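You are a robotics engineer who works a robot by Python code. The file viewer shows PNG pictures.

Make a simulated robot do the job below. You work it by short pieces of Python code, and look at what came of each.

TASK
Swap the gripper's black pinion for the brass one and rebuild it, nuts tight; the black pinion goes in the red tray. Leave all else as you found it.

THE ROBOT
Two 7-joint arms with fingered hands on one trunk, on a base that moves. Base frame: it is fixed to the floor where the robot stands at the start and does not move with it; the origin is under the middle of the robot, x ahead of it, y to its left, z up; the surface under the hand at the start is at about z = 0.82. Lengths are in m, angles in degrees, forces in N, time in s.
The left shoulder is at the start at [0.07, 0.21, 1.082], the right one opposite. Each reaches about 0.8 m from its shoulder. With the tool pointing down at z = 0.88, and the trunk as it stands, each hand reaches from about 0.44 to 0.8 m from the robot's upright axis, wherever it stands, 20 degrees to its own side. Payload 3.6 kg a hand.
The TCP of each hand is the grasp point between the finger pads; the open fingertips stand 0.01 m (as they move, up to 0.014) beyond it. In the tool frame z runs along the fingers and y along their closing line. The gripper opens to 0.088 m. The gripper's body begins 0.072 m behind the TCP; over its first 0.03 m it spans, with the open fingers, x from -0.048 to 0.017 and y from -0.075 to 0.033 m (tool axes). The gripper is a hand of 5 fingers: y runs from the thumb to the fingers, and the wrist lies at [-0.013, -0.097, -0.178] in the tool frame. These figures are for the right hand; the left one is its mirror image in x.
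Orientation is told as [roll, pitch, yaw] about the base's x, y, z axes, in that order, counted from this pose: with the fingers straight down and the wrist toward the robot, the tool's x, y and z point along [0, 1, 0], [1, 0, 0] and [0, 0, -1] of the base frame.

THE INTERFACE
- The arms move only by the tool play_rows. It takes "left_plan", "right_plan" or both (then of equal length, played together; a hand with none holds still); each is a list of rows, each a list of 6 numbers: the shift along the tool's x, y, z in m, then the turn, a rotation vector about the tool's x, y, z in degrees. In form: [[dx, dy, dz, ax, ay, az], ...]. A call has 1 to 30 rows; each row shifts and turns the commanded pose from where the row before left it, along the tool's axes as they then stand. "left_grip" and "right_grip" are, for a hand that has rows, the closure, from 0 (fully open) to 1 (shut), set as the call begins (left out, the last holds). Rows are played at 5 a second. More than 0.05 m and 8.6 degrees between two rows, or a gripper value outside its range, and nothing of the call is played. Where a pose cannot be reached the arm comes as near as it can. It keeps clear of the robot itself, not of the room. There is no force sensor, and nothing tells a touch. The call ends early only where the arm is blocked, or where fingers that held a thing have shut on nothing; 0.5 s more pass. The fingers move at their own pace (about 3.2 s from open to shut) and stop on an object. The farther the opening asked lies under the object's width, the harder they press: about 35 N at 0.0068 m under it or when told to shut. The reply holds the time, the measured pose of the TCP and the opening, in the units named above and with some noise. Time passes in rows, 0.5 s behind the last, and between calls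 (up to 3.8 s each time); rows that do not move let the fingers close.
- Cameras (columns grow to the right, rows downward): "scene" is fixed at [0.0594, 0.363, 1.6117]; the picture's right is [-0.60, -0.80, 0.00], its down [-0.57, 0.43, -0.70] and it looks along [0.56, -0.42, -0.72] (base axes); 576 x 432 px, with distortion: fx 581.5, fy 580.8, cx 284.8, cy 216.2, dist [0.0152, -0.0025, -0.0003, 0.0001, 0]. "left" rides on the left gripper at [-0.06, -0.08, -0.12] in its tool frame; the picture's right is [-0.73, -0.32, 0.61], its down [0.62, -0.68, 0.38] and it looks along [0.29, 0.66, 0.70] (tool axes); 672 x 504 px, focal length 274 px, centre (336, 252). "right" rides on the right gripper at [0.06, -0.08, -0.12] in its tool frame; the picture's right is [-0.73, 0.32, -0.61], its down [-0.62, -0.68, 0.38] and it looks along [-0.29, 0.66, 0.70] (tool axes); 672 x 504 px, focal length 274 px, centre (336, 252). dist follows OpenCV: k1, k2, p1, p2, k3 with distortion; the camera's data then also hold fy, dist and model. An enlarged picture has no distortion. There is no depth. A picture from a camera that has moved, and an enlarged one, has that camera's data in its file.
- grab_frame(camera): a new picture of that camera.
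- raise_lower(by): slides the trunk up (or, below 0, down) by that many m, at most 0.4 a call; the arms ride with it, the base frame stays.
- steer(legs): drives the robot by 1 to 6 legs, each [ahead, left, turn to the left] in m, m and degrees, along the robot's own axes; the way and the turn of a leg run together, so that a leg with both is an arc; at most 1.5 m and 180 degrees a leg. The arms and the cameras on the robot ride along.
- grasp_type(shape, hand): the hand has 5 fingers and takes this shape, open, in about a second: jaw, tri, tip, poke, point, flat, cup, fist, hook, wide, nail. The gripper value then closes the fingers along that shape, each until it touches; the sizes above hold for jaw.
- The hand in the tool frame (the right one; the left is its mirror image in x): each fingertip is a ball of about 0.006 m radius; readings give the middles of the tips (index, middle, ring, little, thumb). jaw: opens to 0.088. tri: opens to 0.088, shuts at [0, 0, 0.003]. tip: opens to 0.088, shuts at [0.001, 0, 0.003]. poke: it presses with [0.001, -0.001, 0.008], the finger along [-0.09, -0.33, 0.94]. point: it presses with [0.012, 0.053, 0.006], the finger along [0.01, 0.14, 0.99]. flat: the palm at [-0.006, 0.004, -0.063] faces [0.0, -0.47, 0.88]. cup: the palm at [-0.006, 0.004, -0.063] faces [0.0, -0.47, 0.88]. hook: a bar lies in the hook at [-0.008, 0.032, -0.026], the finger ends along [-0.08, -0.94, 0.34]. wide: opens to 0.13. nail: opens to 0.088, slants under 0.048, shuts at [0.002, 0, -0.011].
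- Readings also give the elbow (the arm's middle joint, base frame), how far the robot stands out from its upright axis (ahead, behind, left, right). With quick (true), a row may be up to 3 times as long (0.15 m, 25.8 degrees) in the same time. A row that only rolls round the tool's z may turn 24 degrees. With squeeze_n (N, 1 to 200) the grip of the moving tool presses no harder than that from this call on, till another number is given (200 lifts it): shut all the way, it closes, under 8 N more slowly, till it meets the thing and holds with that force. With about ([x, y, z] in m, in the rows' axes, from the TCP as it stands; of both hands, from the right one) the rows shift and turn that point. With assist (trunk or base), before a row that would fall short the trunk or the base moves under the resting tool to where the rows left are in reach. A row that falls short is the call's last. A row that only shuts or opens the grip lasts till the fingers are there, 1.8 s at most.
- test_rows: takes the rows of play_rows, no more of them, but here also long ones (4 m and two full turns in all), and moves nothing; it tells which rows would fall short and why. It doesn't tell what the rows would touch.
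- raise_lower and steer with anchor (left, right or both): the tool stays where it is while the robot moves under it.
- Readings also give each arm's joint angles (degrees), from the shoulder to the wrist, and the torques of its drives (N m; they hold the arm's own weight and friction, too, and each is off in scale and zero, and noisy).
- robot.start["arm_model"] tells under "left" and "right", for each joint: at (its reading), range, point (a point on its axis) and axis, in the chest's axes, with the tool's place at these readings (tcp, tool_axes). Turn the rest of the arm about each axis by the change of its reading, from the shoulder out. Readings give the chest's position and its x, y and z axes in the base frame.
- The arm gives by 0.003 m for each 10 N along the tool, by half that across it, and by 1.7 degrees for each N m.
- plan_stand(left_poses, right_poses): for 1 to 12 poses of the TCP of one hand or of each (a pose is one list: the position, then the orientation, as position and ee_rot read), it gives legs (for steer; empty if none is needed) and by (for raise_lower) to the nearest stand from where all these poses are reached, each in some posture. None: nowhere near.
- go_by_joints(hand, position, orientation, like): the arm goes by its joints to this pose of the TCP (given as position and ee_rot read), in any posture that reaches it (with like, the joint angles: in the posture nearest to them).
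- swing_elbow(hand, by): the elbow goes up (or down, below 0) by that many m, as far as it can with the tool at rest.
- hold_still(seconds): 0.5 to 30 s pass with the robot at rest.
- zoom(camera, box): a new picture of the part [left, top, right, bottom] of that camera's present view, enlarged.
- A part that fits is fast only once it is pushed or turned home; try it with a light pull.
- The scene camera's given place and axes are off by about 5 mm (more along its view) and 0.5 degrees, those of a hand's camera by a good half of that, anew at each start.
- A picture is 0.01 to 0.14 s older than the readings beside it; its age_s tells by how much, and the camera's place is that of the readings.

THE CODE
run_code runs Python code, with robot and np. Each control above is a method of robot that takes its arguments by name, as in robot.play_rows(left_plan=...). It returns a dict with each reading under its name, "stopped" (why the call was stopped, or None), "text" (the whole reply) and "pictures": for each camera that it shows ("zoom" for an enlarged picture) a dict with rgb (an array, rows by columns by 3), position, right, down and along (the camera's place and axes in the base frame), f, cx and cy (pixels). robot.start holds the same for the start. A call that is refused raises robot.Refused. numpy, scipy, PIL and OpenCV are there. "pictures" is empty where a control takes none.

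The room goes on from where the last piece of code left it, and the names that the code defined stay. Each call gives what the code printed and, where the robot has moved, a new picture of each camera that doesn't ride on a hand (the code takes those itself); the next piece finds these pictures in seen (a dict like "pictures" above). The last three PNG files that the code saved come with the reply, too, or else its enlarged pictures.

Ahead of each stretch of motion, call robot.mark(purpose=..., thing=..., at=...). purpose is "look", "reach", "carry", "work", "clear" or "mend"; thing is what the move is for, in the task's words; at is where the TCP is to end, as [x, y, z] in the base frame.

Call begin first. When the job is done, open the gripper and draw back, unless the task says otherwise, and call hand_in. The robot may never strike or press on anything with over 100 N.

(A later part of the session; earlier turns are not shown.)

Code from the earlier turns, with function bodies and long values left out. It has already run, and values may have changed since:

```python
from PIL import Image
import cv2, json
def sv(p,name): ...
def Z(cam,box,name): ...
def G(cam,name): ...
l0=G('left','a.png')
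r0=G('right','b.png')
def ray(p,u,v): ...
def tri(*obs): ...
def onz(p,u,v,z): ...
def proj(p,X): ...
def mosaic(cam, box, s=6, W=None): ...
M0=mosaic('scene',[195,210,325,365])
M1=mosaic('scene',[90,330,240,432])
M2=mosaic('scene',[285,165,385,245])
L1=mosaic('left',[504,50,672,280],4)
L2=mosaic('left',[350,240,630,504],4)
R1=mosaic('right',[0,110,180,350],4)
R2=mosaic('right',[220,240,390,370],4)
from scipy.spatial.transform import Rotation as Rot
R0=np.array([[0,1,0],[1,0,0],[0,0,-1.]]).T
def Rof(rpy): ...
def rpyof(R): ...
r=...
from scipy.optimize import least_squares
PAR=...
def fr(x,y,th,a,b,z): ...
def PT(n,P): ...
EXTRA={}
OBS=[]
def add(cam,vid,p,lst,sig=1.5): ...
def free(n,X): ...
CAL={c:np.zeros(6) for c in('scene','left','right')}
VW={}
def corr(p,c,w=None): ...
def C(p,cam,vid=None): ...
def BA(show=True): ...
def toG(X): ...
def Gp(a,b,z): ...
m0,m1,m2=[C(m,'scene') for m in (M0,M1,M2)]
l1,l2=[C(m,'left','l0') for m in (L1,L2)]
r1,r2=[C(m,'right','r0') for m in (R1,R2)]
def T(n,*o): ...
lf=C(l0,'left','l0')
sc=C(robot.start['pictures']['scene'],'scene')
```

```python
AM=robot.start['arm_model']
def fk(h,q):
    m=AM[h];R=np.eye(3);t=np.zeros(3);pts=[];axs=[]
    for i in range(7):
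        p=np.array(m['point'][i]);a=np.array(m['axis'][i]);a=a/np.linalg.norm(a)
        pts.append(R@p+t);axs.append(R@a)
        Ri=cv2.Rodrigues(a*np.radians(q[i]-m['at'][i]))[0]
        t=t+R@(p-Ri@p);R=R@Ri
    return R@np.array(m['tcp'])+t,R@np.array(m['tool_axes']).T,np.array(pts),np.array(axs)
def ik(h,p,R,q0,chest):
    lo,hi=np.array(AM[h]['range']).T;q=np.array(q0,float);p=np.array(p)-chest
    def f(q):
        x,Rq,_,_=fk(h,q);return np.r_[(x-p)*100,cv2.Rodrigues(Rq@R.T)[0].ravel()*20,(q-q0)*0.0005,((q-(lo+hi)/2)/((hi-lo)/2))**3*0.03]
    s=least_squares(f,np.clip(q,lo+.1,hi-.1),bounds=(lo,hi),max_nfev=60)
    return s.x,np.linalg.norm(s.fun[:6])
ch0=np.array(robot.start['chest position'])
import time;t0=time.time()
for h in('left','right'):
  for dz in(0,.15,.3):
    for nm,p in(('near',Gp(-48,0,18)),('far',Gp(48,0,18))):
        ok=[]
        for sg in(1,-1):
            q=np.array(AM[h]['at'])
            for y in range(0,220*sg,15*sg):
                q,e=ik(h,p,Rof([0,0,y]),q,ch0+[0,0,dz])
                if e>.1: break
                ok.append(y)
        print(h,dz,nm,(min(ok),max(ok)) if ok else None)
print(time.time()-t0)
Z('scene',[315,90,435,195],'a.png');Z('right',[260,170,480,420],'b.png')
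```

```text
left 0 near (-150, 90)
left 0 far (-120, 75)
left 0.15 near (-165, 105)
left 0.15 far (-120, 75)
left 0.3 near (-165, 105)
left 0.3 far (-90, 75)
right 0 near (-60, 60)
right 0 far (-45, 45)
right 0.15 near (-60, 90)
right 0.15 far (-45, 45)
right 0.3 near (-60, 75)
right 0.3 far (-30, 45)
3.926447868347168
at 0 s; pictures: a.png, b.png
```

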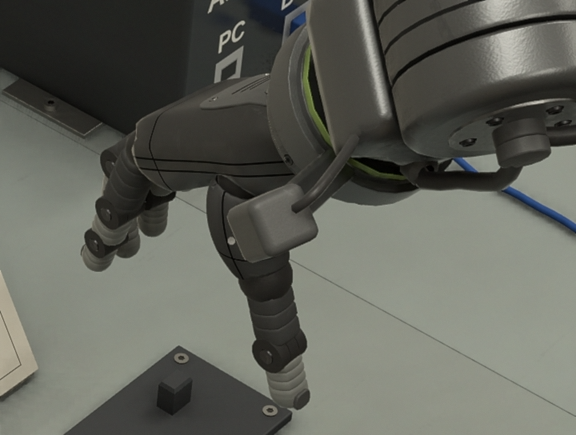

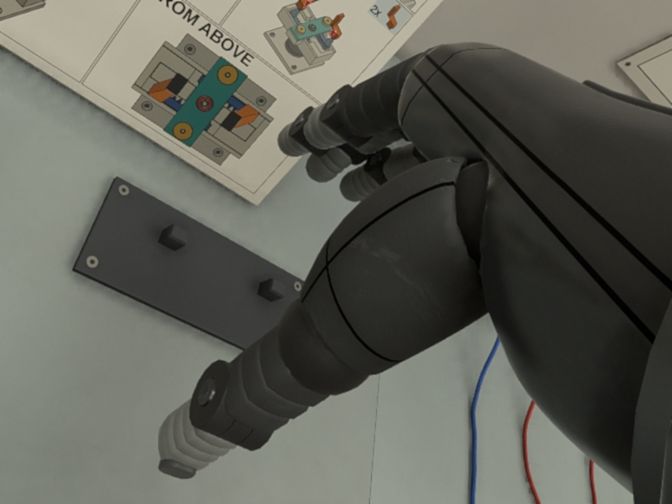

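```python
FR=mosaic('right',[260,200,420,420],4);FL=mosaic('left',[252,200,420,430],4)
def pose(r,h): return np.array(r[h+'_position']),Rof(r[h+'_ee_rot'])
def drawtips(p,cam,r,name,vid=None):
    q=C(p,cam,vid);im=p['rgb'].copy()
    for h in (('left','right') if cam=='scene' else (cam,)):
        x,R=pose(r,h)
        for t in r[h+'_fingertips']:
            X=x+R@np.array(t);d=X-q['position'];d/=np.linalg.norm(d);e1=np.cross(d,[0,0,1]);e1/=np.linalg.norm(e1);e2=np.cross(d,e1)
            pts=proj(q,np.array([X+.006*(e1*np.cos(a)+e2*np.sin(a)) for a in np.linspace(0,6.28,40)]))
            cv2.polylines(im,[(pts*16).astype(np.int32)],True,(255,0,0),1,cv2.LINE_AA,4)
    Image.fromarray(im).save(name)
drawtips(FR,'right',robot.start,'a.png');drawtips(FL,'left',robot.start,'b.png')
T('L neck bot far-left',(m0,217,375),(l1,427,315));T('L neck bot near-left',(m0,272,420),(l1,566,346));T('L neck bot near-right',(m0,303,398),(l1,620,297))
T('R neck bot near-left',(m0,517,226),(r1,197,367));T('R neck bot near-right',(m0,545,204),(r1,283,408))
T('R sock top near-right',(r1,517,434),(m0,517,200))
for u,v in [(517,434),(575,374)]: print(toG(onz(r1,u,v,PAR['zb']+.022)))
for u,v in [(245,540),(290,578),(350,530),(423,189),(468,222)]: print(toG(onz(m0,u,v,PAR['zb']+.022)))
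for u,v in [(248,595),(293,630),(353,581),(424,238),(468,271)]: print(toG(onz(m0,u,v,PAR['zb']+.002)))
for u,v in [(179,273),(202,288),(231,267),(349,139),(372,153),(399,132)]: print('peg',toG(onz(m2,u,v,PAR['zp']-.0005)))
print('box',onz(sc,296,101,.82),onz(sc,350,130,.82))
for h,p in(('left',l0),('right',r0)):
    x,R=pose(robot.start,h);print(R.T@(p['position']-x),R.T@p['along'])
```

```text
L neck bot far-left [10.8 46.7 45.7] [0.5247 0.11   0.9528] [0.0005, 0.0005]
L neck bot near-left [-10.5  48.5  48.6] [0.5034 0.1082 0.9557] [0.0005, 0.0005]
L neck bot near-right [-10.4  38.2  47.8] [0.5052 0.0981 0.9549] [0.0003, 0.0003]
R neck bot near-left [ -9.6 -37.4  46.6] [0.5185 0.0236 0.9537] [0.0002, 0.0002]
R neck bot near-right [ -9.5 -47.7  46.4] [0.5203 0.0135 0.9535] [0.0001, 0.0001]
R sock top near-right [ 17.7 -64.3  14.2] [0.5499 0.0016 0.9213] [0.0013, 0.0013]
[ 15.2 -65.9  22. ]
[ 31.4 -66.2  22. ]
[-15.6  64.5  22. ]
[-31.5  64.7  22. ]
[-31.9  45.1  22. ]
[ 32.  -45.1  22. ]
[ 15.5 -44.9  22. ]
[-16.8  66.2   2. ]
[-32.1  65.7   2. ]
[-32.5  45.7   2. ]
[ 32.3 -45.    2. ]
[ 15.7 -44.8   2. ]
peg [  85.5 -230.2  -83.4]
peg [  75.8 -230.2  -83.4]
peg [  75.1 -243.6  -83.4]
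peg [  85.4 -315.6  -83.4]
peg [  75.6 -315.6  -83.4]
peg [  75.4 -329.6  -83.4]
box [ 0.9522 -0.3453  0.82  ] [ 0.7931 -0.373   0.82  ]
[-0.05926046 -0.08042229 -0.11982   ] [0.28715445 0.65903221 0.69500378]
[ 0.05871068 -0.07851089 -0.12066087] [-0.2912116   0.65851305  0.69394453]
at 0 s; pictures: a.png, b.png
```

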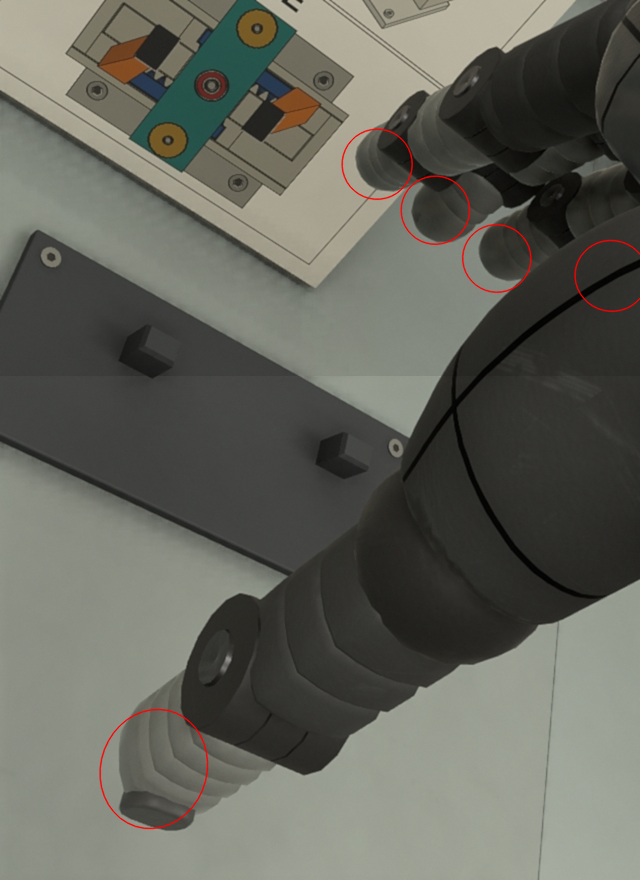

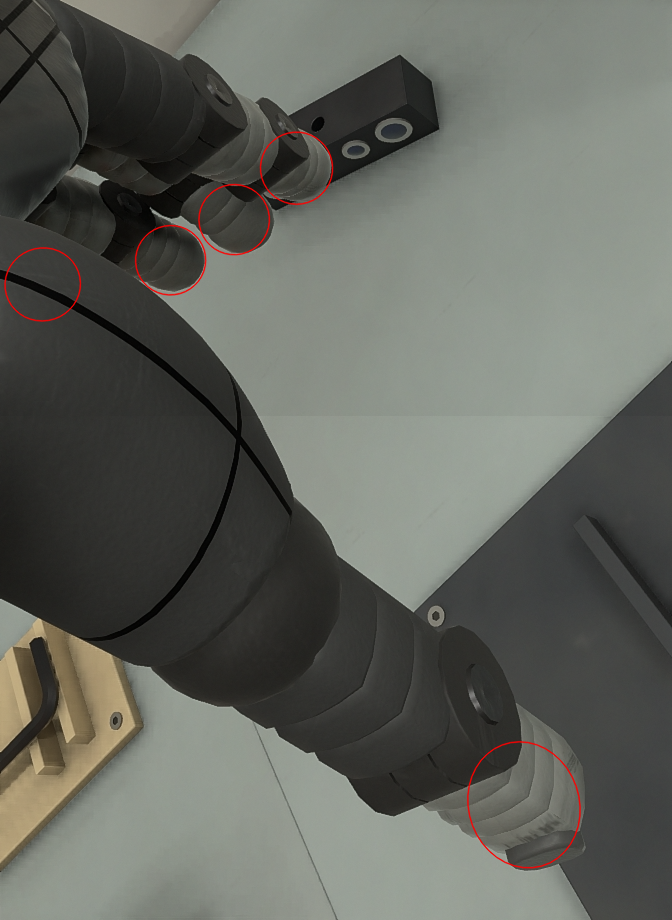

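```python
from scipy.spatial.transform import Slerp
from scipy.ndimage import gaussian_filter1d
# fingertip observations for the hand cameras
def addtips(h,vid,p,r,lst,sig=3):
    x,R=pose(r,h)
    for t,u,v in lst:
        k='tip%d'%len(EXTRA);X=x+R@np.array(t);EXTRA[k]=(lambda X:(lambda P,i,j:X))(X)
        add(h,vid,p,[((k,0,0),u,v)],sig)
addtips('right','r0t',FR,robot.start,[([.005,.049,.0023],386,161),([-.009,.05,.0026],443,209),([-.0227,.0497,0],510,249)])
addtips('right','r0t',FR,robot.start,[([0,-.05,.0015],168,768)],7)
addtips('left','l0t',FL,robot.start,[([-.005,.049,.0023],299,170),([.009,.05,.0026],238,221),([.0227,.0497,0],171,259)])
addtips('left','l0t',FL,robot.start,[([0,-.05,.0015],532,803)],7)
BA()
CMD={h:[np.array(robot.start[h+'_position']),Rof([0,0,0])] for h in('left','right')}
LAST=robot.start;LOG=[]
def path(p0,R0_,wps,v=.15,w=35,blend=.012,ease=True):
    # wps: [(pos,R)], returns poses at 5 Hz along a rounded polyline
    P=[np.array(p0)]+[np.array(p) for p,_ in wps];Rs=Rot.from_matrix([R0_]+[R for _,R in wps])
    d=[max(np.linalg.norm(P[i+1]-P[i])/v,np.degrees((Rs[i].inv()*Rs[i+1]).magnitude())/w,1e-3) for i in range(len(wps))]
    tt=np.r_[0,np.cumsum(d)];Tt=tt[-1];N=600;ts=np.linspace(0,Tt,N)
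    X=np.stack([np.interp(ts,tt,[p[k] for p in P]) for k in range(3)],1)
    if len(wps)>1 and blend>0:
        sg=min(blend/v/Tt*N,N/8);pad=np.r_[2*X[0]-X[:0:-1],X,2*X[-1]-X[-2::-1]]
        X=gaussian_filter1d(pad,sg,axis=0)[N-1:2*N-1]
    n=max(1,int(np.ceil(Tt*5+(1 if ease else 0)-1e-6)));wt=np.ones(n)
    if ease and n>2: wt[0]=.55;wt[-1]=.45
    s=np.minimum(np.cumsum(wt)/wt.sum()*Tt,Tt);sl=Slerp(tt,Rs)
    return [(np.array([np.interp(t,ts,X[:,k]) for k in range(3)]),sl(t).as_matrix()) for t in s]
def rows_of(p,R,poses):
    out=[]
    for q,S in poses:
        out.append([float(x) for x in np.r_[R.T@(q-p),Rot.from_matrix(R.T@S).as_rotvec(degrees=True)]]);p,R=q,S
    return out
def rep(r,h,tips=False):
    x,R=pose(r,h)
    print(h,'t',r['clock'],'G',toG(x),'rot',r[h+'_ee_rot'],'err',(toG(x)-toG(CMD[h][0])).round(1),(np.array(r[h+'_ee_rot'])-rpyof(CMD[h][1])).round(1),'w',r[h+'_width'],'STOP '+str(r['stopped']) if r['stopped'] else '')
    if tips: print('  tips',(np.array(r[h+'_fingertips'])*1000).round(1).tolist(),'\n  q',r[h+'_joint angles'],'tq',r[h+'_joint torques'],'elbow',r[h+'_elbow'],'chest',r['chest position'])
def play(h,poses,grip=None,tips=False,quiet=False,**kw):
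    global LAST
    for i in range(0,len(poses),30):
        ch=poses[i:i+30];a={h+'_plan':rows_of(*CMD[h],ch)}
        if grip is not None: a[h+'_grip']=float(grip)
        r=robot.play_rows(**a,**kw);CMD[h]=[ch[-1][0].copy(),ch[-1][1].copy()];LAST=r
        LOG.append((h,CMD[h],{k:v for k,v in r.items() if k!='pictures'}))
        if r['stopped']:
            rep(r,h,True);print(r['text'][:600]);raise RuntimeError('stopped')
    if not quiet: rep(r,h,tips)
    return r
def go(h,wps,grip=None,v=.15,w=35,blend=.012,tips=False,quiet=False,**kw):
    return play(h,path(*CMD[h],wps,v,w,blend),grip,tips,quiet,**kw)
def grip(h,g,n=1,tips=True,**kw): return play(h,[tuple(CMD[h])]*n,g,tips,**kw)
def test(h,wps):
    r=robot.test_rows(**{h+'_plan':rows_of(*CMD[h],wps)});print(r['text'])
def gw(mm): return 1-mm/88
RG=lambda y=0: Rof([0,0,PAR['th']+y])
test('right',[(Gp(0,-70,62),RG()),(Gp(0,-42,54),RG()),(Gp(0,-42,90),RG()),(Gp(56,-224,60),RG()),(Gp(56,-224,-32),RG()),(Gp(56,-224,40),RG()),(Gp(0,42,54),RG()),(Gp(0,42,95),RG()),(Gp(104,-335,40),RG()),(Gp(104,-335,-32),RG())])
```

```text
cx=0.5223±0.0011, cy=0.0628±0.0007, th=9.4989±0.1454, ba=0.0372±0.0002, bb=0.0855±0.0004, zb=0.9059±0.0018, ca=0.0621±0.0003, cb=0.0209±0.0002, zc=0.9137±0.0017, sa=0.0461±0.0004, sb=0.0564±0.0004, zs=0.8299±0.0022, na=0.0479±0.0006, zn=0.9283±0.0019, zsh=0.9224±0.0018, lx=0.4795±0.0013, ly=0.3209±0.0014, lth=9.4069±0.1552, la=0.0825±0.0005, lb=0.0975±0.0007, zp=0.8230±0.0024, rx=0.6367±0.0020, ry=-0.1936±0.0017, rth=9.4660±0.2174, ra=0.0272±0.0003, rb=0.0775±0.0005, brass.x=0.4412±0.0011, brass.y=0.2451±0.0010, brass.z=0.8595±0.0025
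scene [-2.5 -4.2 -6.6] [-0.39  0.12  0.22]
left [ 0.  -1.1  4. ] [-0.24 -0.19 -0.08]
right [-3.1  1.6 -2.1] [-0.09 -0.1   0.2 ]
rms 0.40952265097816576
every row is in reach
right fingertips at the last pose, as now bent (base frame): [[0.727, -0.238, 0.873], [0.73, -0.252, 0.872], [0.732, -0.265, 0.875], [0.733, -0.279, 0.891], [0.63, -0.259, 0.874]]
at 0 s; pictures: scene
```

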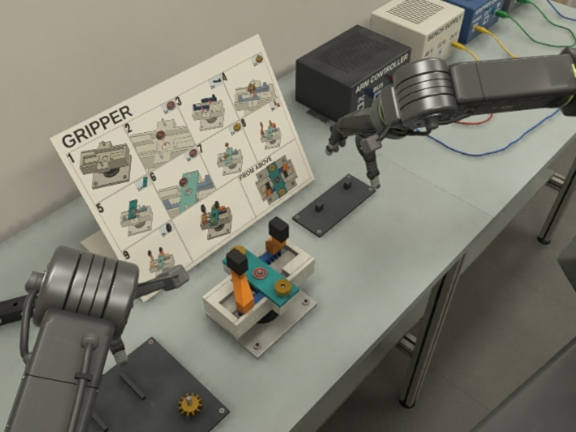

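```python
robot.mark(purpose='reach',thing="gripper's right finger",at=Gp(0,-42,54).tolist())
r=robot.grasp_type(shape='tri',hand='right');rep(r,'right',True)
r=go('right',[(Gp(0,-100,64),RG()),(Gp(0,-70,56),RG())],grip=gw(48),tips=True)
rA=r;pA=G('right','a.png')
x,R=pose(r,'right');print(R.T@(pA['position']-x),R.T@pA['along'])
RA=mosaic('right',[60,150,380,420],4);drawtips(RA,'right',r,'b.png')
SA=mosaic('scene',[225,180,335,280]);drawtips(SA,'scene',r,'c.png')
```

```text
right t 0.9 G [ -20.9 -187.4  118.9] rot [0.0, 0.1, 0.0] err [ 0.2  0.3 -0.2] [0.  0.1 0. ] w 0.0865 
  tips [[7.1, 48.9, 2.0], [-7.3, 50.1, 3.0], [-21.0, -7.0, -42.3], [-31.2, -6.2, -47.1], [-0.5, -50.4, 1.8]] 
  q [111.7, 42.5, -93.6, 110.2, -105.6, 81.0, -110.8] tq [12.84, -2.69, 6.48, -1.53, -0.39, -0.19, -0.1] elbow [0.2971, -0.397, 1.1724] chest [0.0029, 0.0006, 1.0817]
right t 3.3 G [ -2.7 -69.9  57.3] rot [0.0, 0.1, 9.6] err [-2.7  0.1  1.3] [0.  0.1 0.1] w 0.047 
  tips [[6.8, 29.5, 2.5], [-7.1, 29.6, 2.9], [-21.1, -6.1, -45.7], [-30.9, -6.9, -51.4], [-0.2, -29.5, 2.0]] 
  q [112.5, 24.2, -105.3, 105.2, -108.2, 67.9, -102.4] tq [14.77, -0.7, 6.45, -1.66, -0.33, -0.08, -0.18] elbow [0.3434, -0.3084, 1.1851] chest [0.003, 0.001, 1.0816]
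[ 0.05953555 -0.07817297 -0.12016375] [-0.29124627  0.65642036  0.69595539]
at 3 s; pictures: scene, a.png, b.png, c.png
```

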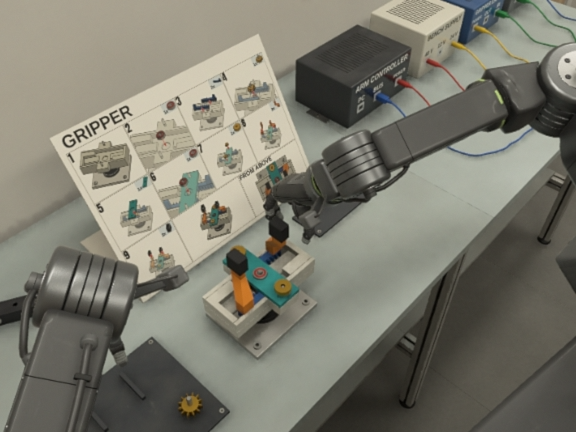

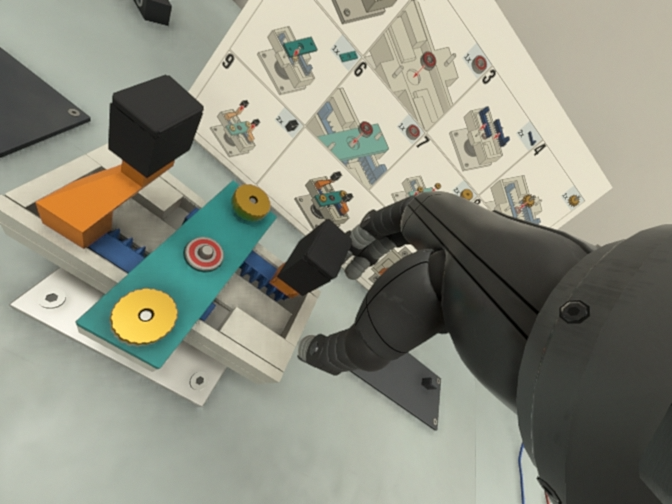

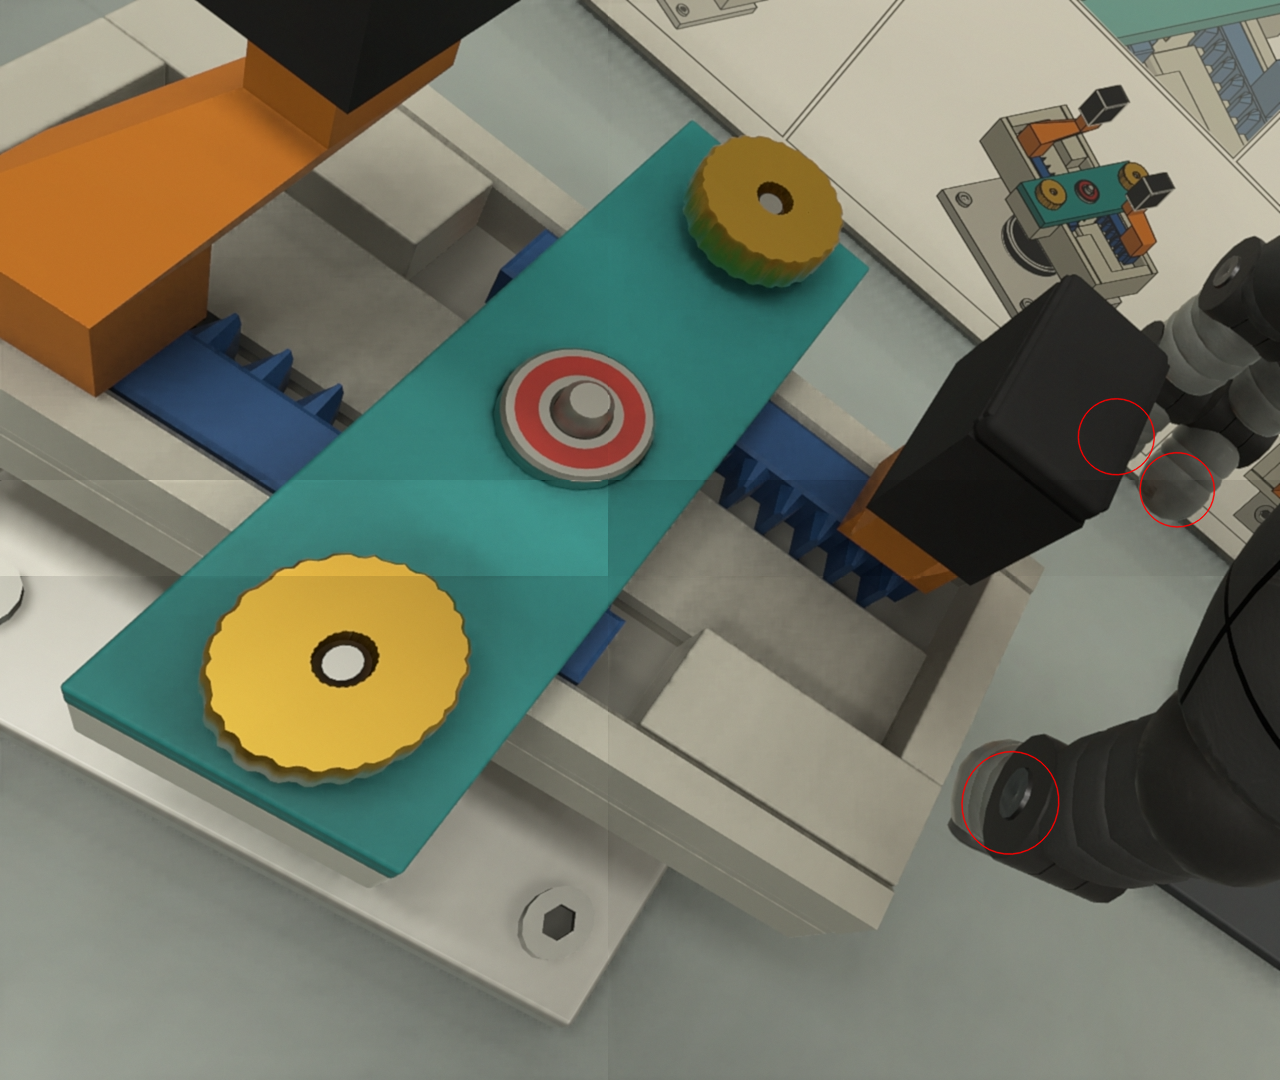

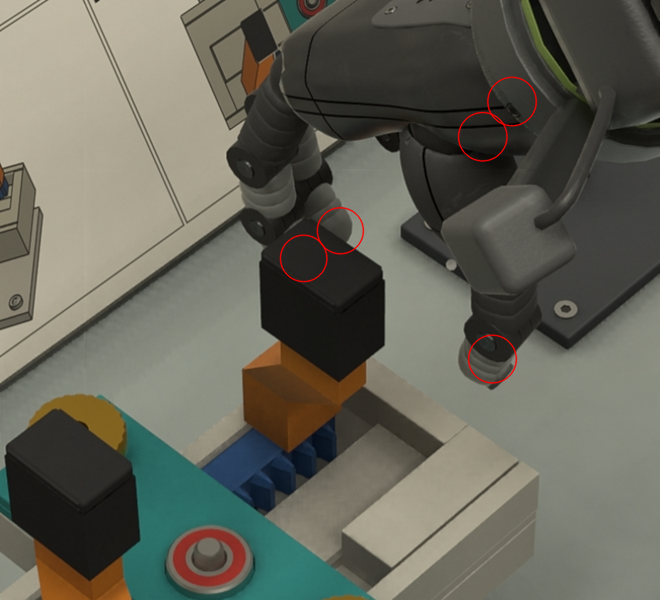

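```python
pB=G('right','a.png');print(pA['position'],RA['position'],pB['position'],pA['along'],pB['along'])
print(rA['robot x, y, heading'])
add('right','rA',RA,[(('cover',1,1),691,121),(('cover',1,-1),868,264),(('cover',-1,1),62,686),(('cover',-1,-1),401,868),(('nut',-1,0),344,659),(('nut',1,0),775,199),(('shaft',0,0),590,401),(('screw',-1,-1),559,922),(('body',-1,-1),877,929),(('body',1,-1),1043,567)])
add('right','rA',pA,[(('screw',-1,1),51.5,298),(('ls',1,-1),73.5,112)],.7)
addtips('right','rAt',RA,rA,[([-.0071,.0296,.0029],1174,487)])
BA()
for h in('right',):
  for r in(robot.start,rA):
    x,R,_,_=fk(h,r[h+'_joint angles']);A=np.array(r['chest axes']).T
    print(A@x+r['chest position'],r[h+'_position'])
```

```text
[0.4444 0.0392 1.0835] [0.4444 0.0392 1.0835] [0.4444 0.0392 1.0835] [ 0.6946 -0.1779 -0.6971] [ 0.6946 -0.1779 -0.6971]
[0.0019, 0.0027, 0.2]
cx=0.5222±0.0010, cy=0.0627±0.0005, th=9.5353±0.1312, ba=0.0372±0.0002, bb=0.0856±0.0004, zb=0.9053±0.0015, ca=0.0621±0.0003, cb=0.0208±0.0001, zc=0.9132±0.0015, sa=0.0463±0.0003, sb=0.0565±0.0003, zs=0.8292±0.0019, na=0.0483±0.0003, zn=0.9275±0.0014, zsh=0.9212±0.0015, lx=0.4791±0.0012, ly=0.3211±0.0012, lth=9.3848±0.1467, la=0.0826±0.0004, lb=0.0976±0.0006, zp=0.8226±0.0019, rx=0.6364±0.0017, ry=-0.1939±0.0014, rth=9.4775±0.2115, ra=0.0272±0.0002, rb=0.0775±0.0005, brass.x=0.4408±0.0010, brass.y=0.2453±0.0008, brass.z=0.8589±0.0022
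scene [-2.  -3.5 -7.3] [-0.37  0.11  0.22]
left [-0.  -1.   3.8] [-0.25 -0.17 -0.05]
right [-2.7  1.8 -1.6] [-0.1  -0.14  0.15]
rms 0.5356618355184062
s ('cover', -1, 1) [-0.5 -3.7]
rA ('cover', 1, -1) [-0.4  3.5]
[ 0.52991411 -0.12589546  1.02735346] [0.5325, -0.1258, 1.025]
[ 0.52981588 -0.0079198   0.96478887] [0.5312, -0.0065, 0.9632]
at 3 s; pictures: a.png
```

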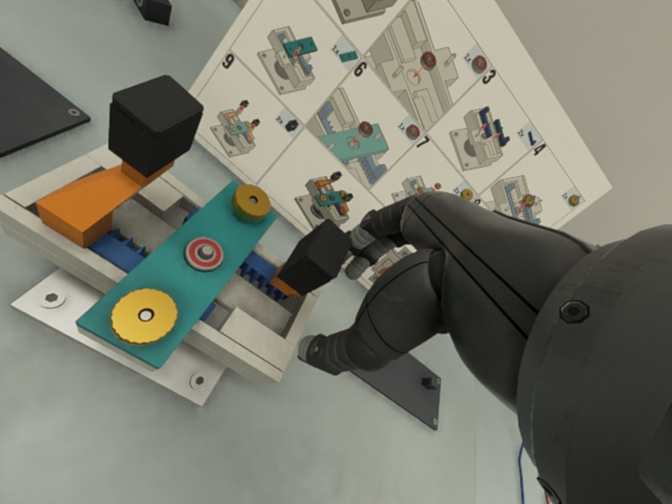

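```python
CMD['right'][0]=np.array(rA['right_position'])
MT={'left':[],'right':[]}
def camA(p):
    A=np.array([p['right'],p['down'],p['along']],float).T;U,_,Vt=np.linalg.svd(A);return U@Vt
def note_mount(h,r,p):
    x,R=pose(r,h);MT[h].append((R.T@(p['position']-x),R.T@camA(p)))
note_mount('right',robot.start,r0);note_mount('left',robot.start,l0);note_mount('right',rA,pA)
def tcp(h,p):
    t=np.mean([m[0] for m in MT[h]],0);A=Rot.from_matrix([m[1] for m in MT[h]]).mean().as_matrix()
    R=camA(p)@A.T;return p['position']-R@t,R
def look(h,name=None):
    p=robot.grab_frame(camera=h)['pictures'][h]
    if name: sv(p,name)
    note_mount(h,LAST,p);x,R=tcp(h,p);print('  cam-tcp',toG(x),rpyof(R).round(2),'mount',(MT[h][-1][0]*1000).round(1));return p
r=go('right',[(Gp(0,-42.5,55),RG())],grip=gw(40),v=.08,tips=True);look('right')
Rpre=mosaic('right',[230,170,400,380],4);sv(Rpre,'a.png')
if np.linalg.norm(np.array(r['right_position'])-CMD['right'][0])<.0015:
    r=grip('right',1,squeeze_n=35);look('right')
    Rg=mosaic('right',[230,170,400,380],4);drawtips(Rg,'right',r,'b.png')
    SA=mosaic('scene',[225,180,335,280]);drawtips(SA,'scene',r,'c.png')
```

```text
right t 4.7 G [  2.7 -43.2  54.4] rot [0.0, 0.1, 9.5] err [ 2.7 -0.7 -0.6] [ 0.   0.1 -0. ] w 0.0398 
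  tips [[6.4, 25.8, 3.3], [-6.9, 26.2, 4.2], [-21.1, -6.1, -45.7], [-30.0, -6.5, -52.5], [-0.9, -26.7, 2.1]] 
  q [111.7, 19.4, -104.7, 102.5, -108.4, 68.7, -100.3] tq [13.79, -1.13, 6.1, -1.92, -0.45, -0.11, -0.09] elbow [0.3484, -0.2821, 1.1833] chest [0.0036, 0.0015, 1.081]
  cam-tcp [  0.8 -43.4  54.3] [0.09 0.08 9.55] mount [  58.5  -81.3 -120.4]
at 5 s; pictures: scene, a.png
```

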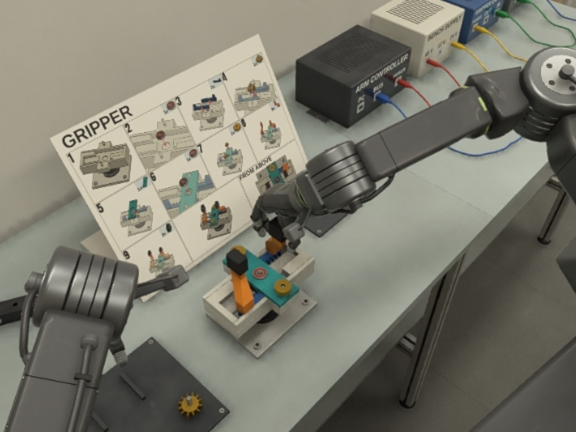

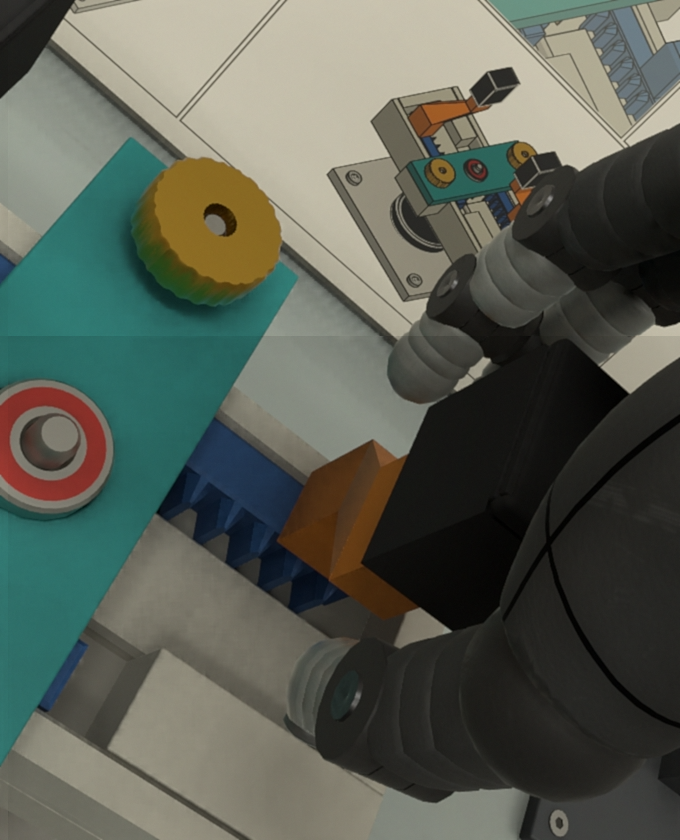

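```python
q=C(Rpre,'right')
for n,u,v in [(('cover',1,1),131,138),(('nut',1,0),220,220),(('shaft',0,0),60,435)]:
    X=PT(n,PAR);print(n,toG(onz(q,u,v,X[2]))-toG(X))
q=C(RA,'right')
for n,u,v in [(('cover',1,1),691,121),(('nut',1,0),775,199),(('shaft',0,0),590,401)]:
    X=PT(n,PAR);print(n,toG(onz(q,u,v,X[2]))-toG(X))
print({k:(np.r_[v[:3]*1000,np.degrees(v[3:])]).round(2) for k,v in VW.items()})
for p,r in((r0,robot.start),(pA,rA),(Rpre,LAST)):
    x,R,_,_=fk('right',r['right_joint angles']);A=np.array(r['chest axes']).T
    print('cam',toG(tcp('right',p)[0]),'read',toG(r['right_position']),'fk',toG(A@x+ch0),r['chest axes'])
print([toG(l[1][0]) for l in LOG]);print(LAST['text'])
```

```text
('cover', 1, 1) [-0.1 -1.3 -0.1]
('nut', 1, 0) [ 0.  -1.4  0. ]
('shaft', 0, 0) [-0.4 -1.4  0. ]
('cover', 1, 1) [-0.5  0.2 -0.1]
('nut', 1, 0) [-0.4  0.   0. ]
('shaft', 0, 0) [-0.5  0.1  0. ]
{'l0': array([ 0.08,  0.1 ,  0.05, -0.05, -0.01,  0.  ]), 'r0': array([-0.1 ,  0.04, -0.22, -0.02, -0.04,  0.01]), 'l0t': array([-0.08, -0.13, -0.01,  0.02, -0.01, -0.01]), 'r0t': array([-0.25, -0.02,  0.02, -0.  , -0.03,  0.01]), 'rA': array([ 0.21, -0.04,  0.19,  0.02,  0.04, -0.01]), 'rAt': array([ 0.06,  0.07, -0.01, -0.01,  0.01,  0.  ])}
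cam [ -20.2 -188.1  120.2] read [ -21.  -187.6  119.7] fk [ -23.6 -187.3  122.1] [[1.0, 0.0, -0.0025], [0.0, 1.0, -0.0006], [0.0025, 0.0006, 1.0]]
cam [ -1.6 -69.2  57.6] read [ -2.6 -69.7  57.9] fk [ -4.3 -71.3  59.6] [[1.0, 0.0, -0.0026], [0.0, 1.0, -0.001], [0.0026, 0.001, 1.0]]
cam [  0.8 -43.4  54.3] read [  2.7 -43.2  54.4] fk [ -1.8 -43.6  56.2] [[1.0, 0.0, -0.0027], [0.0, 1.0, -0.0012], [0.0027, 0.0012, 1.0]]
[array([ -2.6, -69.7,  57.9]), array([  0. , -42.5,  55. ])]
clock: 4.7
left_position: [0.4758, 0.3097, 1.0562]
left_ee_rot: [-0.1, 0.2, 0.1]
left_width: 0.0875
left_shape: jaw
left_fingertips: [[-0.0055, 0.049, 0.0023], [0.0092, 0.0499, 0.0025], [0.0224, 0.0502, 0.0], [0.0361, 0.0479, -0.0171], [0.0006, -0.0501, 0.0016]]
left_joint angles: [121.7, 74.5, -95.8, 117.6, 83.7, -81.0, 43.7]
left_joint torques: [8.04, -4.21, 5.55, -1.68, -0.31, 0.41, 0.03]
left_elbow: [0.1649, 0.4985, 1.1372]
right_position: [0.532, 0.0205, 0.9597]
right_ee_rot: [0.0, 0.1, 9.5]
right_width: 0.0398
right_shape: tri
right_fingertips: [[0.0064, 0.0258, 0.0033], [-0.0069, 0.0262, 0.0042], [-0.0211, -0.0061, -0.0457], [-0.03, -0.0065, -0.0525], [-0.0009, -0.0267, 0.0021]]
right_joint angles: [111.7, 19.4, -104.7, 102.5, -108.4, 68.7, -100.3]
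right_joint torques: [13.79, -1.13, 6.1, -1.92, -0.45, -0.11, -0.09]
right_elbow: [0.3484, -0.2821, 1.1833]
right joints allow a turn about the tool's z of: [70.0, -50.0]
trunk travel left (down, up): [-0.617, 0.323]
robot x, y, heading: [0.0019, 0.0027, 0.2]
stands out: [0.586, 0.267, 0.566, 0.346]
chest position: [0.0036, 0.0015, 1.081]
chest axes: [[1.0, 0.0, -0.0027], [0.0, 1.0, -0.0012], [0.0027, 0.0012, 1.0]]
at 5 s; pictures: none, as the robot has not moved
```

```python
VIEWS={};ERR={'left':[],'right':[]}
def regview(vid,h,p,r=None,cmd=None,loaded=False):
    r=r or LAST;cmd=cmd or CMD[h]
    VIEWS[vid]=dict(h=h,cmd=[cmd[0].copy(),cmd[1].copy()],rd=pose(r,h),cam={k:v for k,v in p.items() if k!='rgb'},loaded=loaded)
sh=Rof([0,0,9.5])@R0.T@np.array([-.0027,.0001,.0013])
regview('r0','right',r0,robot.start,[np.array(robot.start['right_position'])+sh,Rof([0,0,0])])
regview('l0','left',l0,robot.start,CMD['left'])
regview('rA','right',pA,rA,[np.array(rA['right_position']),RG()])
regview('rB','right',Rpre)
ERR['right']=[-sh,-sh+[.0002,.0003,-.0002],np.zeros(3),np.array(LAST['right_position'])-CMD['right'][0]]
ERR['left']=[np.array(r_['left_position'])-CMD['left'][0] for r_ in(robot.start,rA,LAST)]
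def mount(h): return np.mean([m[0] for m in MT[h]],0),Rot.from_matrix([m[1] for m in MT[h]]).mean().as_matrix()
def recenter(h):
    E=np.array(ERR[h]);o=(np.median(E,0)+E.mean(0))/2
    ERR[h]=[e-o for e in ERR[h]];CMD[h]=[CMD[h][0]+o,CMD[h][1]]
    for v in VIEWS.values():
        if v['h']==h: v['cmd'][0]=v['cmd'][0]+o
    print('recenter',h,(o*1000).round(2));return o
def fused(vid):
    v=VIEWS[vid];xc,Rc=tcp(v['h'],v['cam']);w=0 if v['loaded'] else 3
    return (xc+v['rd'][0]+w*v['cmd'][0])/(2+w),Rot.from_matrix([Rc,v['rd'][1]]).mean().as_matrix()
def setpose(q,h,x,R):
    t,A=mount(h);q['position']=x+R@t;q['right'],q['down'],q['along']=(R@A).T;return q
def refresh():
    for cam,vid,q,*_ in OBS:
        if vid in VIEWS: setpose(q,cam,*fused(vid))
        elif vid.endswith('tool'): setpose(q,cam,np.zeros(3),np.eye(3))
def CV(p,vid):
    h=VIEWS[vid]['h'];return C(setpose(dict(p),h,*fused(vid)),h,vid)
def CT(p,h): return C(setpose(dict(p),h,np.zeros(3),np.eye(3)),h)
OBS[:]=[o for o in OBS if not o[1].endswith('t')]
for k in('l0t','r0t','rAt'): VW.pop(k)
EXTRA['T']=lambda P,i,j:np.array(i)
def addtips(h,p,lst,sig=3): add(h,h+'tool',p,[(('T',tuple(t),0),u,v) for t,u,v in lst],sig)
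addtips('right',FR,[([.005,.049,.0023],386,161),([-.009,.05,.0026],443,209),([-.0227,.0497,0],510,249)])
addtips('right',FR,[([0,-.05,.0015],168,768)],7)
addtips('left',FL,[([-.005,.049,.0023],299,170),([.009,.05,.0026],238,221),([.0227,.0497,0],171,259)])
addtips('left',FL,[([0,-.05,.0015],532,803)],7)
addtips('right',RA,[([-.0071,.0296,.0029],1174,487)]);addtips('right',Rpre,[([.0066,.0259,.003],422,368)])
import inspect
def BA(show=True,keysonly=None):
    refresh()
    keys=list(PAR); vids=sorted({o[1] for o in OBS if o[1] in VIEWS})
    x0=np.r_[[PAR[k] for k in keys],CAL['scene'],CAL['left'],CAL['right'],np.concatenate([VW.get(v,np.zeros(6)) for v in vids])]
    n=len(keys)
    def un(x):
        return dict(zip(keys,x[:n])),dict(scene=x[n:n+6],left=x[n+6:n+12],right=x[n+12:n+18]),{v:x[n+18+6*i:n+24+6*i] for i,v in enumerate(vids)}
    def res(x):
        P,Cc,V=un(x);r=[];cache={}
        for cam,vid,p,nm,u,v,s in OBS:
            if id(p) not in cache: cache[id(p)]=corr(p,Cc[cam],V.get(vid))
            r+=list((proj(cache[id(p)],PT(nm,P))-[u,v])/s)
        r+=list(Cc['scene']/np.array([.004,.004,.008,.007,.007,.007]))
        for h in('left','right'): r+=list(Cc[h]/np.array([.0022,.0022,.004,.004,.004,.004]))
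        for v in vids: r+=list(V[v]/np.array([.0007 if VIEWS[v]['loaded'] else .0004]*3+[.0012]*3))
        r+=list((x[:n]-x0[:n])/np.array([30 if k.endswith('th') else .1 for k in keys]))
        return np.array(r)
    s=least_squares(res,x0,x_scale='jac',loss='soft_l1',f_scale=2,max_nfev=15)
    P,Cc,V=un(s.x);PAR.update(P);CAL.update(Cc);VW.update(V)
    sd=np.sqrt(np.diag(np.linalg.pinv(s.jac.T@s.jac)))
    if show:
        print(', '.join(f'{k}={P[k]:.4f}±{e:.4f}' for k,e in zip(keys,sd)))
        for c in Cc: print(c,(Cc[c][:3]*1000).round(1),np.degrees(Cc[c][3:]).round(2))
        rr=res(s.x)[:2*len(OBS)].reshape(-1,2)
        print('rms',np.sqrt((rr**2).mean()))
        for o,e in zip(OBS,rr):
            if np.abs(e).max()>2.2: print(o[1],o[3],(e*o[6]).round(1))
add('right','rB',Rpre,[(('cover',1,1),131,138),(('nut',1,0),220,220),(('shaft',0,0),60,435)])
recenter('right');recenter('left');BA();print(toG(CMD['right'][0]),toG(fused('rB')[0]))
q=CT(Rpre,'right');x,R=fused('rB')
m0,m1,m2=[C(m,'scene') for m in (M0,M1,M2)];r1=CV(R1,'r0');ra=CV(RA,'rA');rb=CV(Rpre,'rB')
T('pad bot near-left',(m0,518,200),(r1,132,314),(ra,868,503),(rb,362,560))
T('pad bot near-right',(m0,564,165),(r1,285,387),(ra,972,585))
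T('neck bot near-left',(m0,517,226),(r1,197,367),(ra,839,529),(rb,329,579))
T('neck bot near-right',(m0,545,204),(r1,283,408),(ra,921,593),(rb,388,619))
T('sock bot near-left',(m0,468,271),(rb,277,540))
T('sock top far-left',(m0,423,189),(rb,373,440))
T('Lsock bot near-right',(m0,353,581),(ra,95,396))
T('Lsock top near-right',(m0,350,530),(ra,89,329))
T('Lneck bot far-right',(ra,332,148),(ra,332,148.1)) if 0 else None
T('Lneck bot near-right',(m0,303,398),(ra,243,88)) if 0 else None
```

```text
recenter right [ 2.41  0.18 -0.88]
recenter left [-0.33  0.25  0.08]
cx=0.5224±0.0010, cy=0.0627±0.0004, th=9.4773±0.1207, ba=0.0372±0.0002, bb=0.0854±0.0003, zb=0.9065±0.0014, ca=0.0619±0.0003, cb=0.0207±0.0001, zc=0.9146±0.0013, sa=0.0461±0.0003, sb=0.0562±0.0003, zs=0.8307±0.0017, na=0.0482±0.0002, zn=0.9288±0.0013, zsh=0.9224±0.0014, lx=0.4798±0.0011, ly=0.3203±0.0010, lth=9.3549±0.1373, la=0.0823±0.0004, lb=0.0972±0.0005, zp=0.8241±0.0018, rx=0.6362±0.0016, ry=-0.1934±0.0013, rth=9.4122±0.2055, ra=0.0271±0.0002, rb=0.0774±0.0004, brass.x=0.4413±0.0010, brass.y=0.2449±0.0007, brass.z=0.8606±0.0021
scene [-2.8 -3.7 -5.5] [-0.34  0.14  0.28]
left [-0.1 -0.9  3.8] [-0.13 -0.18 -0.12]
right [-2.8  1.1 -2.2] [-0.11 -0.05  0.23]
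rms 0.5491261802500843
s ('cover', -1, 1) [-0.5 -4.2]
[  2.2 -42.7  52.9] [  2. -43.  53.]
pad bot near-left [-13.1 -34.3  61.1] [0.5151 0.0267 0.9676] [0.0005, 0.0005, 0.0001, 0.0003]
pad bot near-right [-13.2 -51.1  60.8] [0.5178 0.0101 0.9673] [0.0003, 0.0002, 0.0001]
neck bot near-left [ -9.8 -37.   46.5] [0.5188 0.0246 0.953 ] [0.0004, 0.0004, 0.001, 0.0004]
neck bot near-right [-10.  -48.4  46.8] [0.5205 0.0133 0.9533] [0.0009, 0.0005, 0.0018, 0.0007]
sock bot near-left [ 14.3 -43.5   4.2] [0.5436 0.0222 0.9107] [0.0001, 0.0001]
sock top far-left [ 31.3 -44.5  22.7] [0.5606 0.024  0.9292] [0.0002, 0.0002]
Lsock bot near-right [-32.   45.1   0.8] [0.4834 0.1019 0.9073] [0.0001, 0.0001]
Lsock top near-right [-32.   44.8  21.6] [0.4834 0.1016 0.9281] [0.0003, 0.0003]
at 5 s; pictures: none, as the robot has not moved
```

```python
r=play('right',[(Gp(0,-42.6,54.5),RG())]*2+[(Gp(0,-42.6,54.5),RG())]*4,grip=1,tips=True,squeeze_n=35);p=look('right');regview('rC','right',p,loaded=True)
Rg=mosaic('right',[230,170,400,380],4);sv(Rg,'a.png')
SA=mosaic('scene',[225,180,335,280]);drawtips(SA,'scene',r,'b.png')
```

```text
right t 6.4 G [ -0.8 -43.3  55.9] rot [0.0, 0.0, 9.6] err [-0.8 -0.7  1.4] [0.  0.  0.1] w 0.0164 
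  tips [[7.7, 9.9, 3.1], [-8.0, 13.0, 3.4], [-21.1, -6.3, -48.8], [-30.0, -6.8, -53.0], [-0.7, -16.5, 1.5]] 
  q [112.0, 19.5, -104.6, 102.9, -108.4, 68.9, -100.1] tq [13.44, -0.73, 5.35, -1.42, -0.02, 0.2, -0.06] elbow [0.3463, -0.2853, 1.1869] chest [0.0035, 0.0017, 1.081]
  cam-tcp [ -1.1 -41.5  55.8] [-0.08 -0.08  9.69] mount [  61.4  -80.  -120. ]
at 7 s; pictures: scene, a.png, b.png
```

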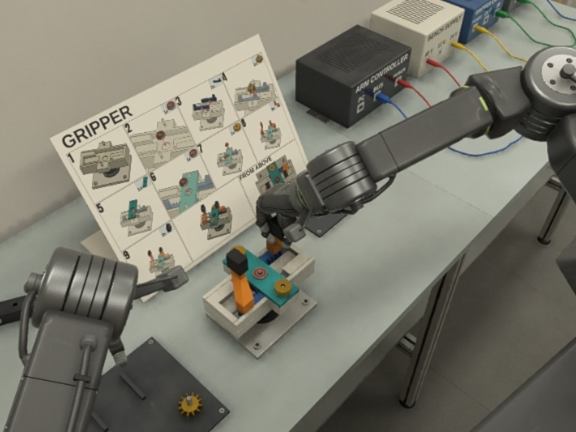

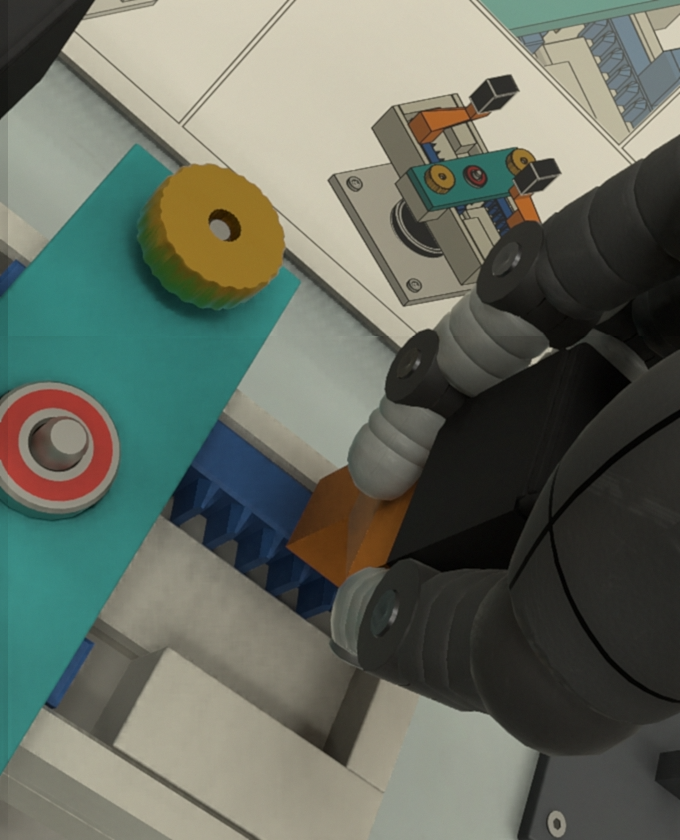

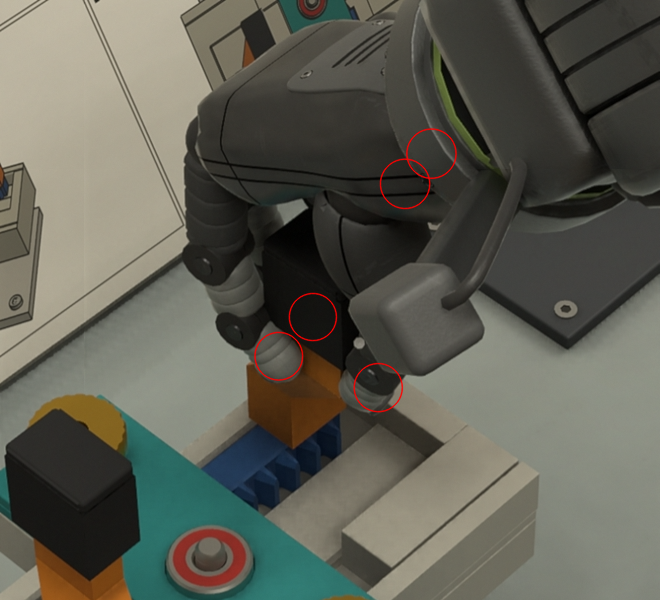

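```python
robot.mark(purpose='work',thing="gripper's right finger",at=Gp(0,-42.6,82).tolist())
r=go('right',[(Gp(0,-42.6,66),RG())],v=.02,tips=True);p=look('right');regview('rD','right',p,loaded=True)
Rg2=mosaic('right',[230,170,400,380],4);sv(Rg2,'a.png')
SA=mosaic('scene',[225,180,335,280]);sv(SA,'b.png')
```

```text
right t 8.2 G [  0.2 -44.6  62.1] rot [-0.2, 0.3, 9.8] err [ 0.2 -2.  -3.9] [-0.2  0.3  0.3] w 0.0064 
  tips [[7.6, 2.3, 1.2], [-8.0, 15.5, 4.8], [-21.0, -4.7, -55.0], [-31.2, -5.6, -58.8], [0.4, -9.6, 1.4]] 
  q [112.6, 19.6, -104.1, 102.7, -107.3, 69.5, -101.0] tq [21.42, 0.33, 11.73, -4.08, -1.43, -0.69, 0.29] elbow [0.3516, -0.2852, 1.1897] chest [0.005, 0.0014, 1.0818]
  cam-tcp [  0.1 -43.6  61.1] [-0.28  0.25  9.75] mount [  61.   -79.6 -118.8]
at 8 s; pictures: scene, a.png, b.png
```

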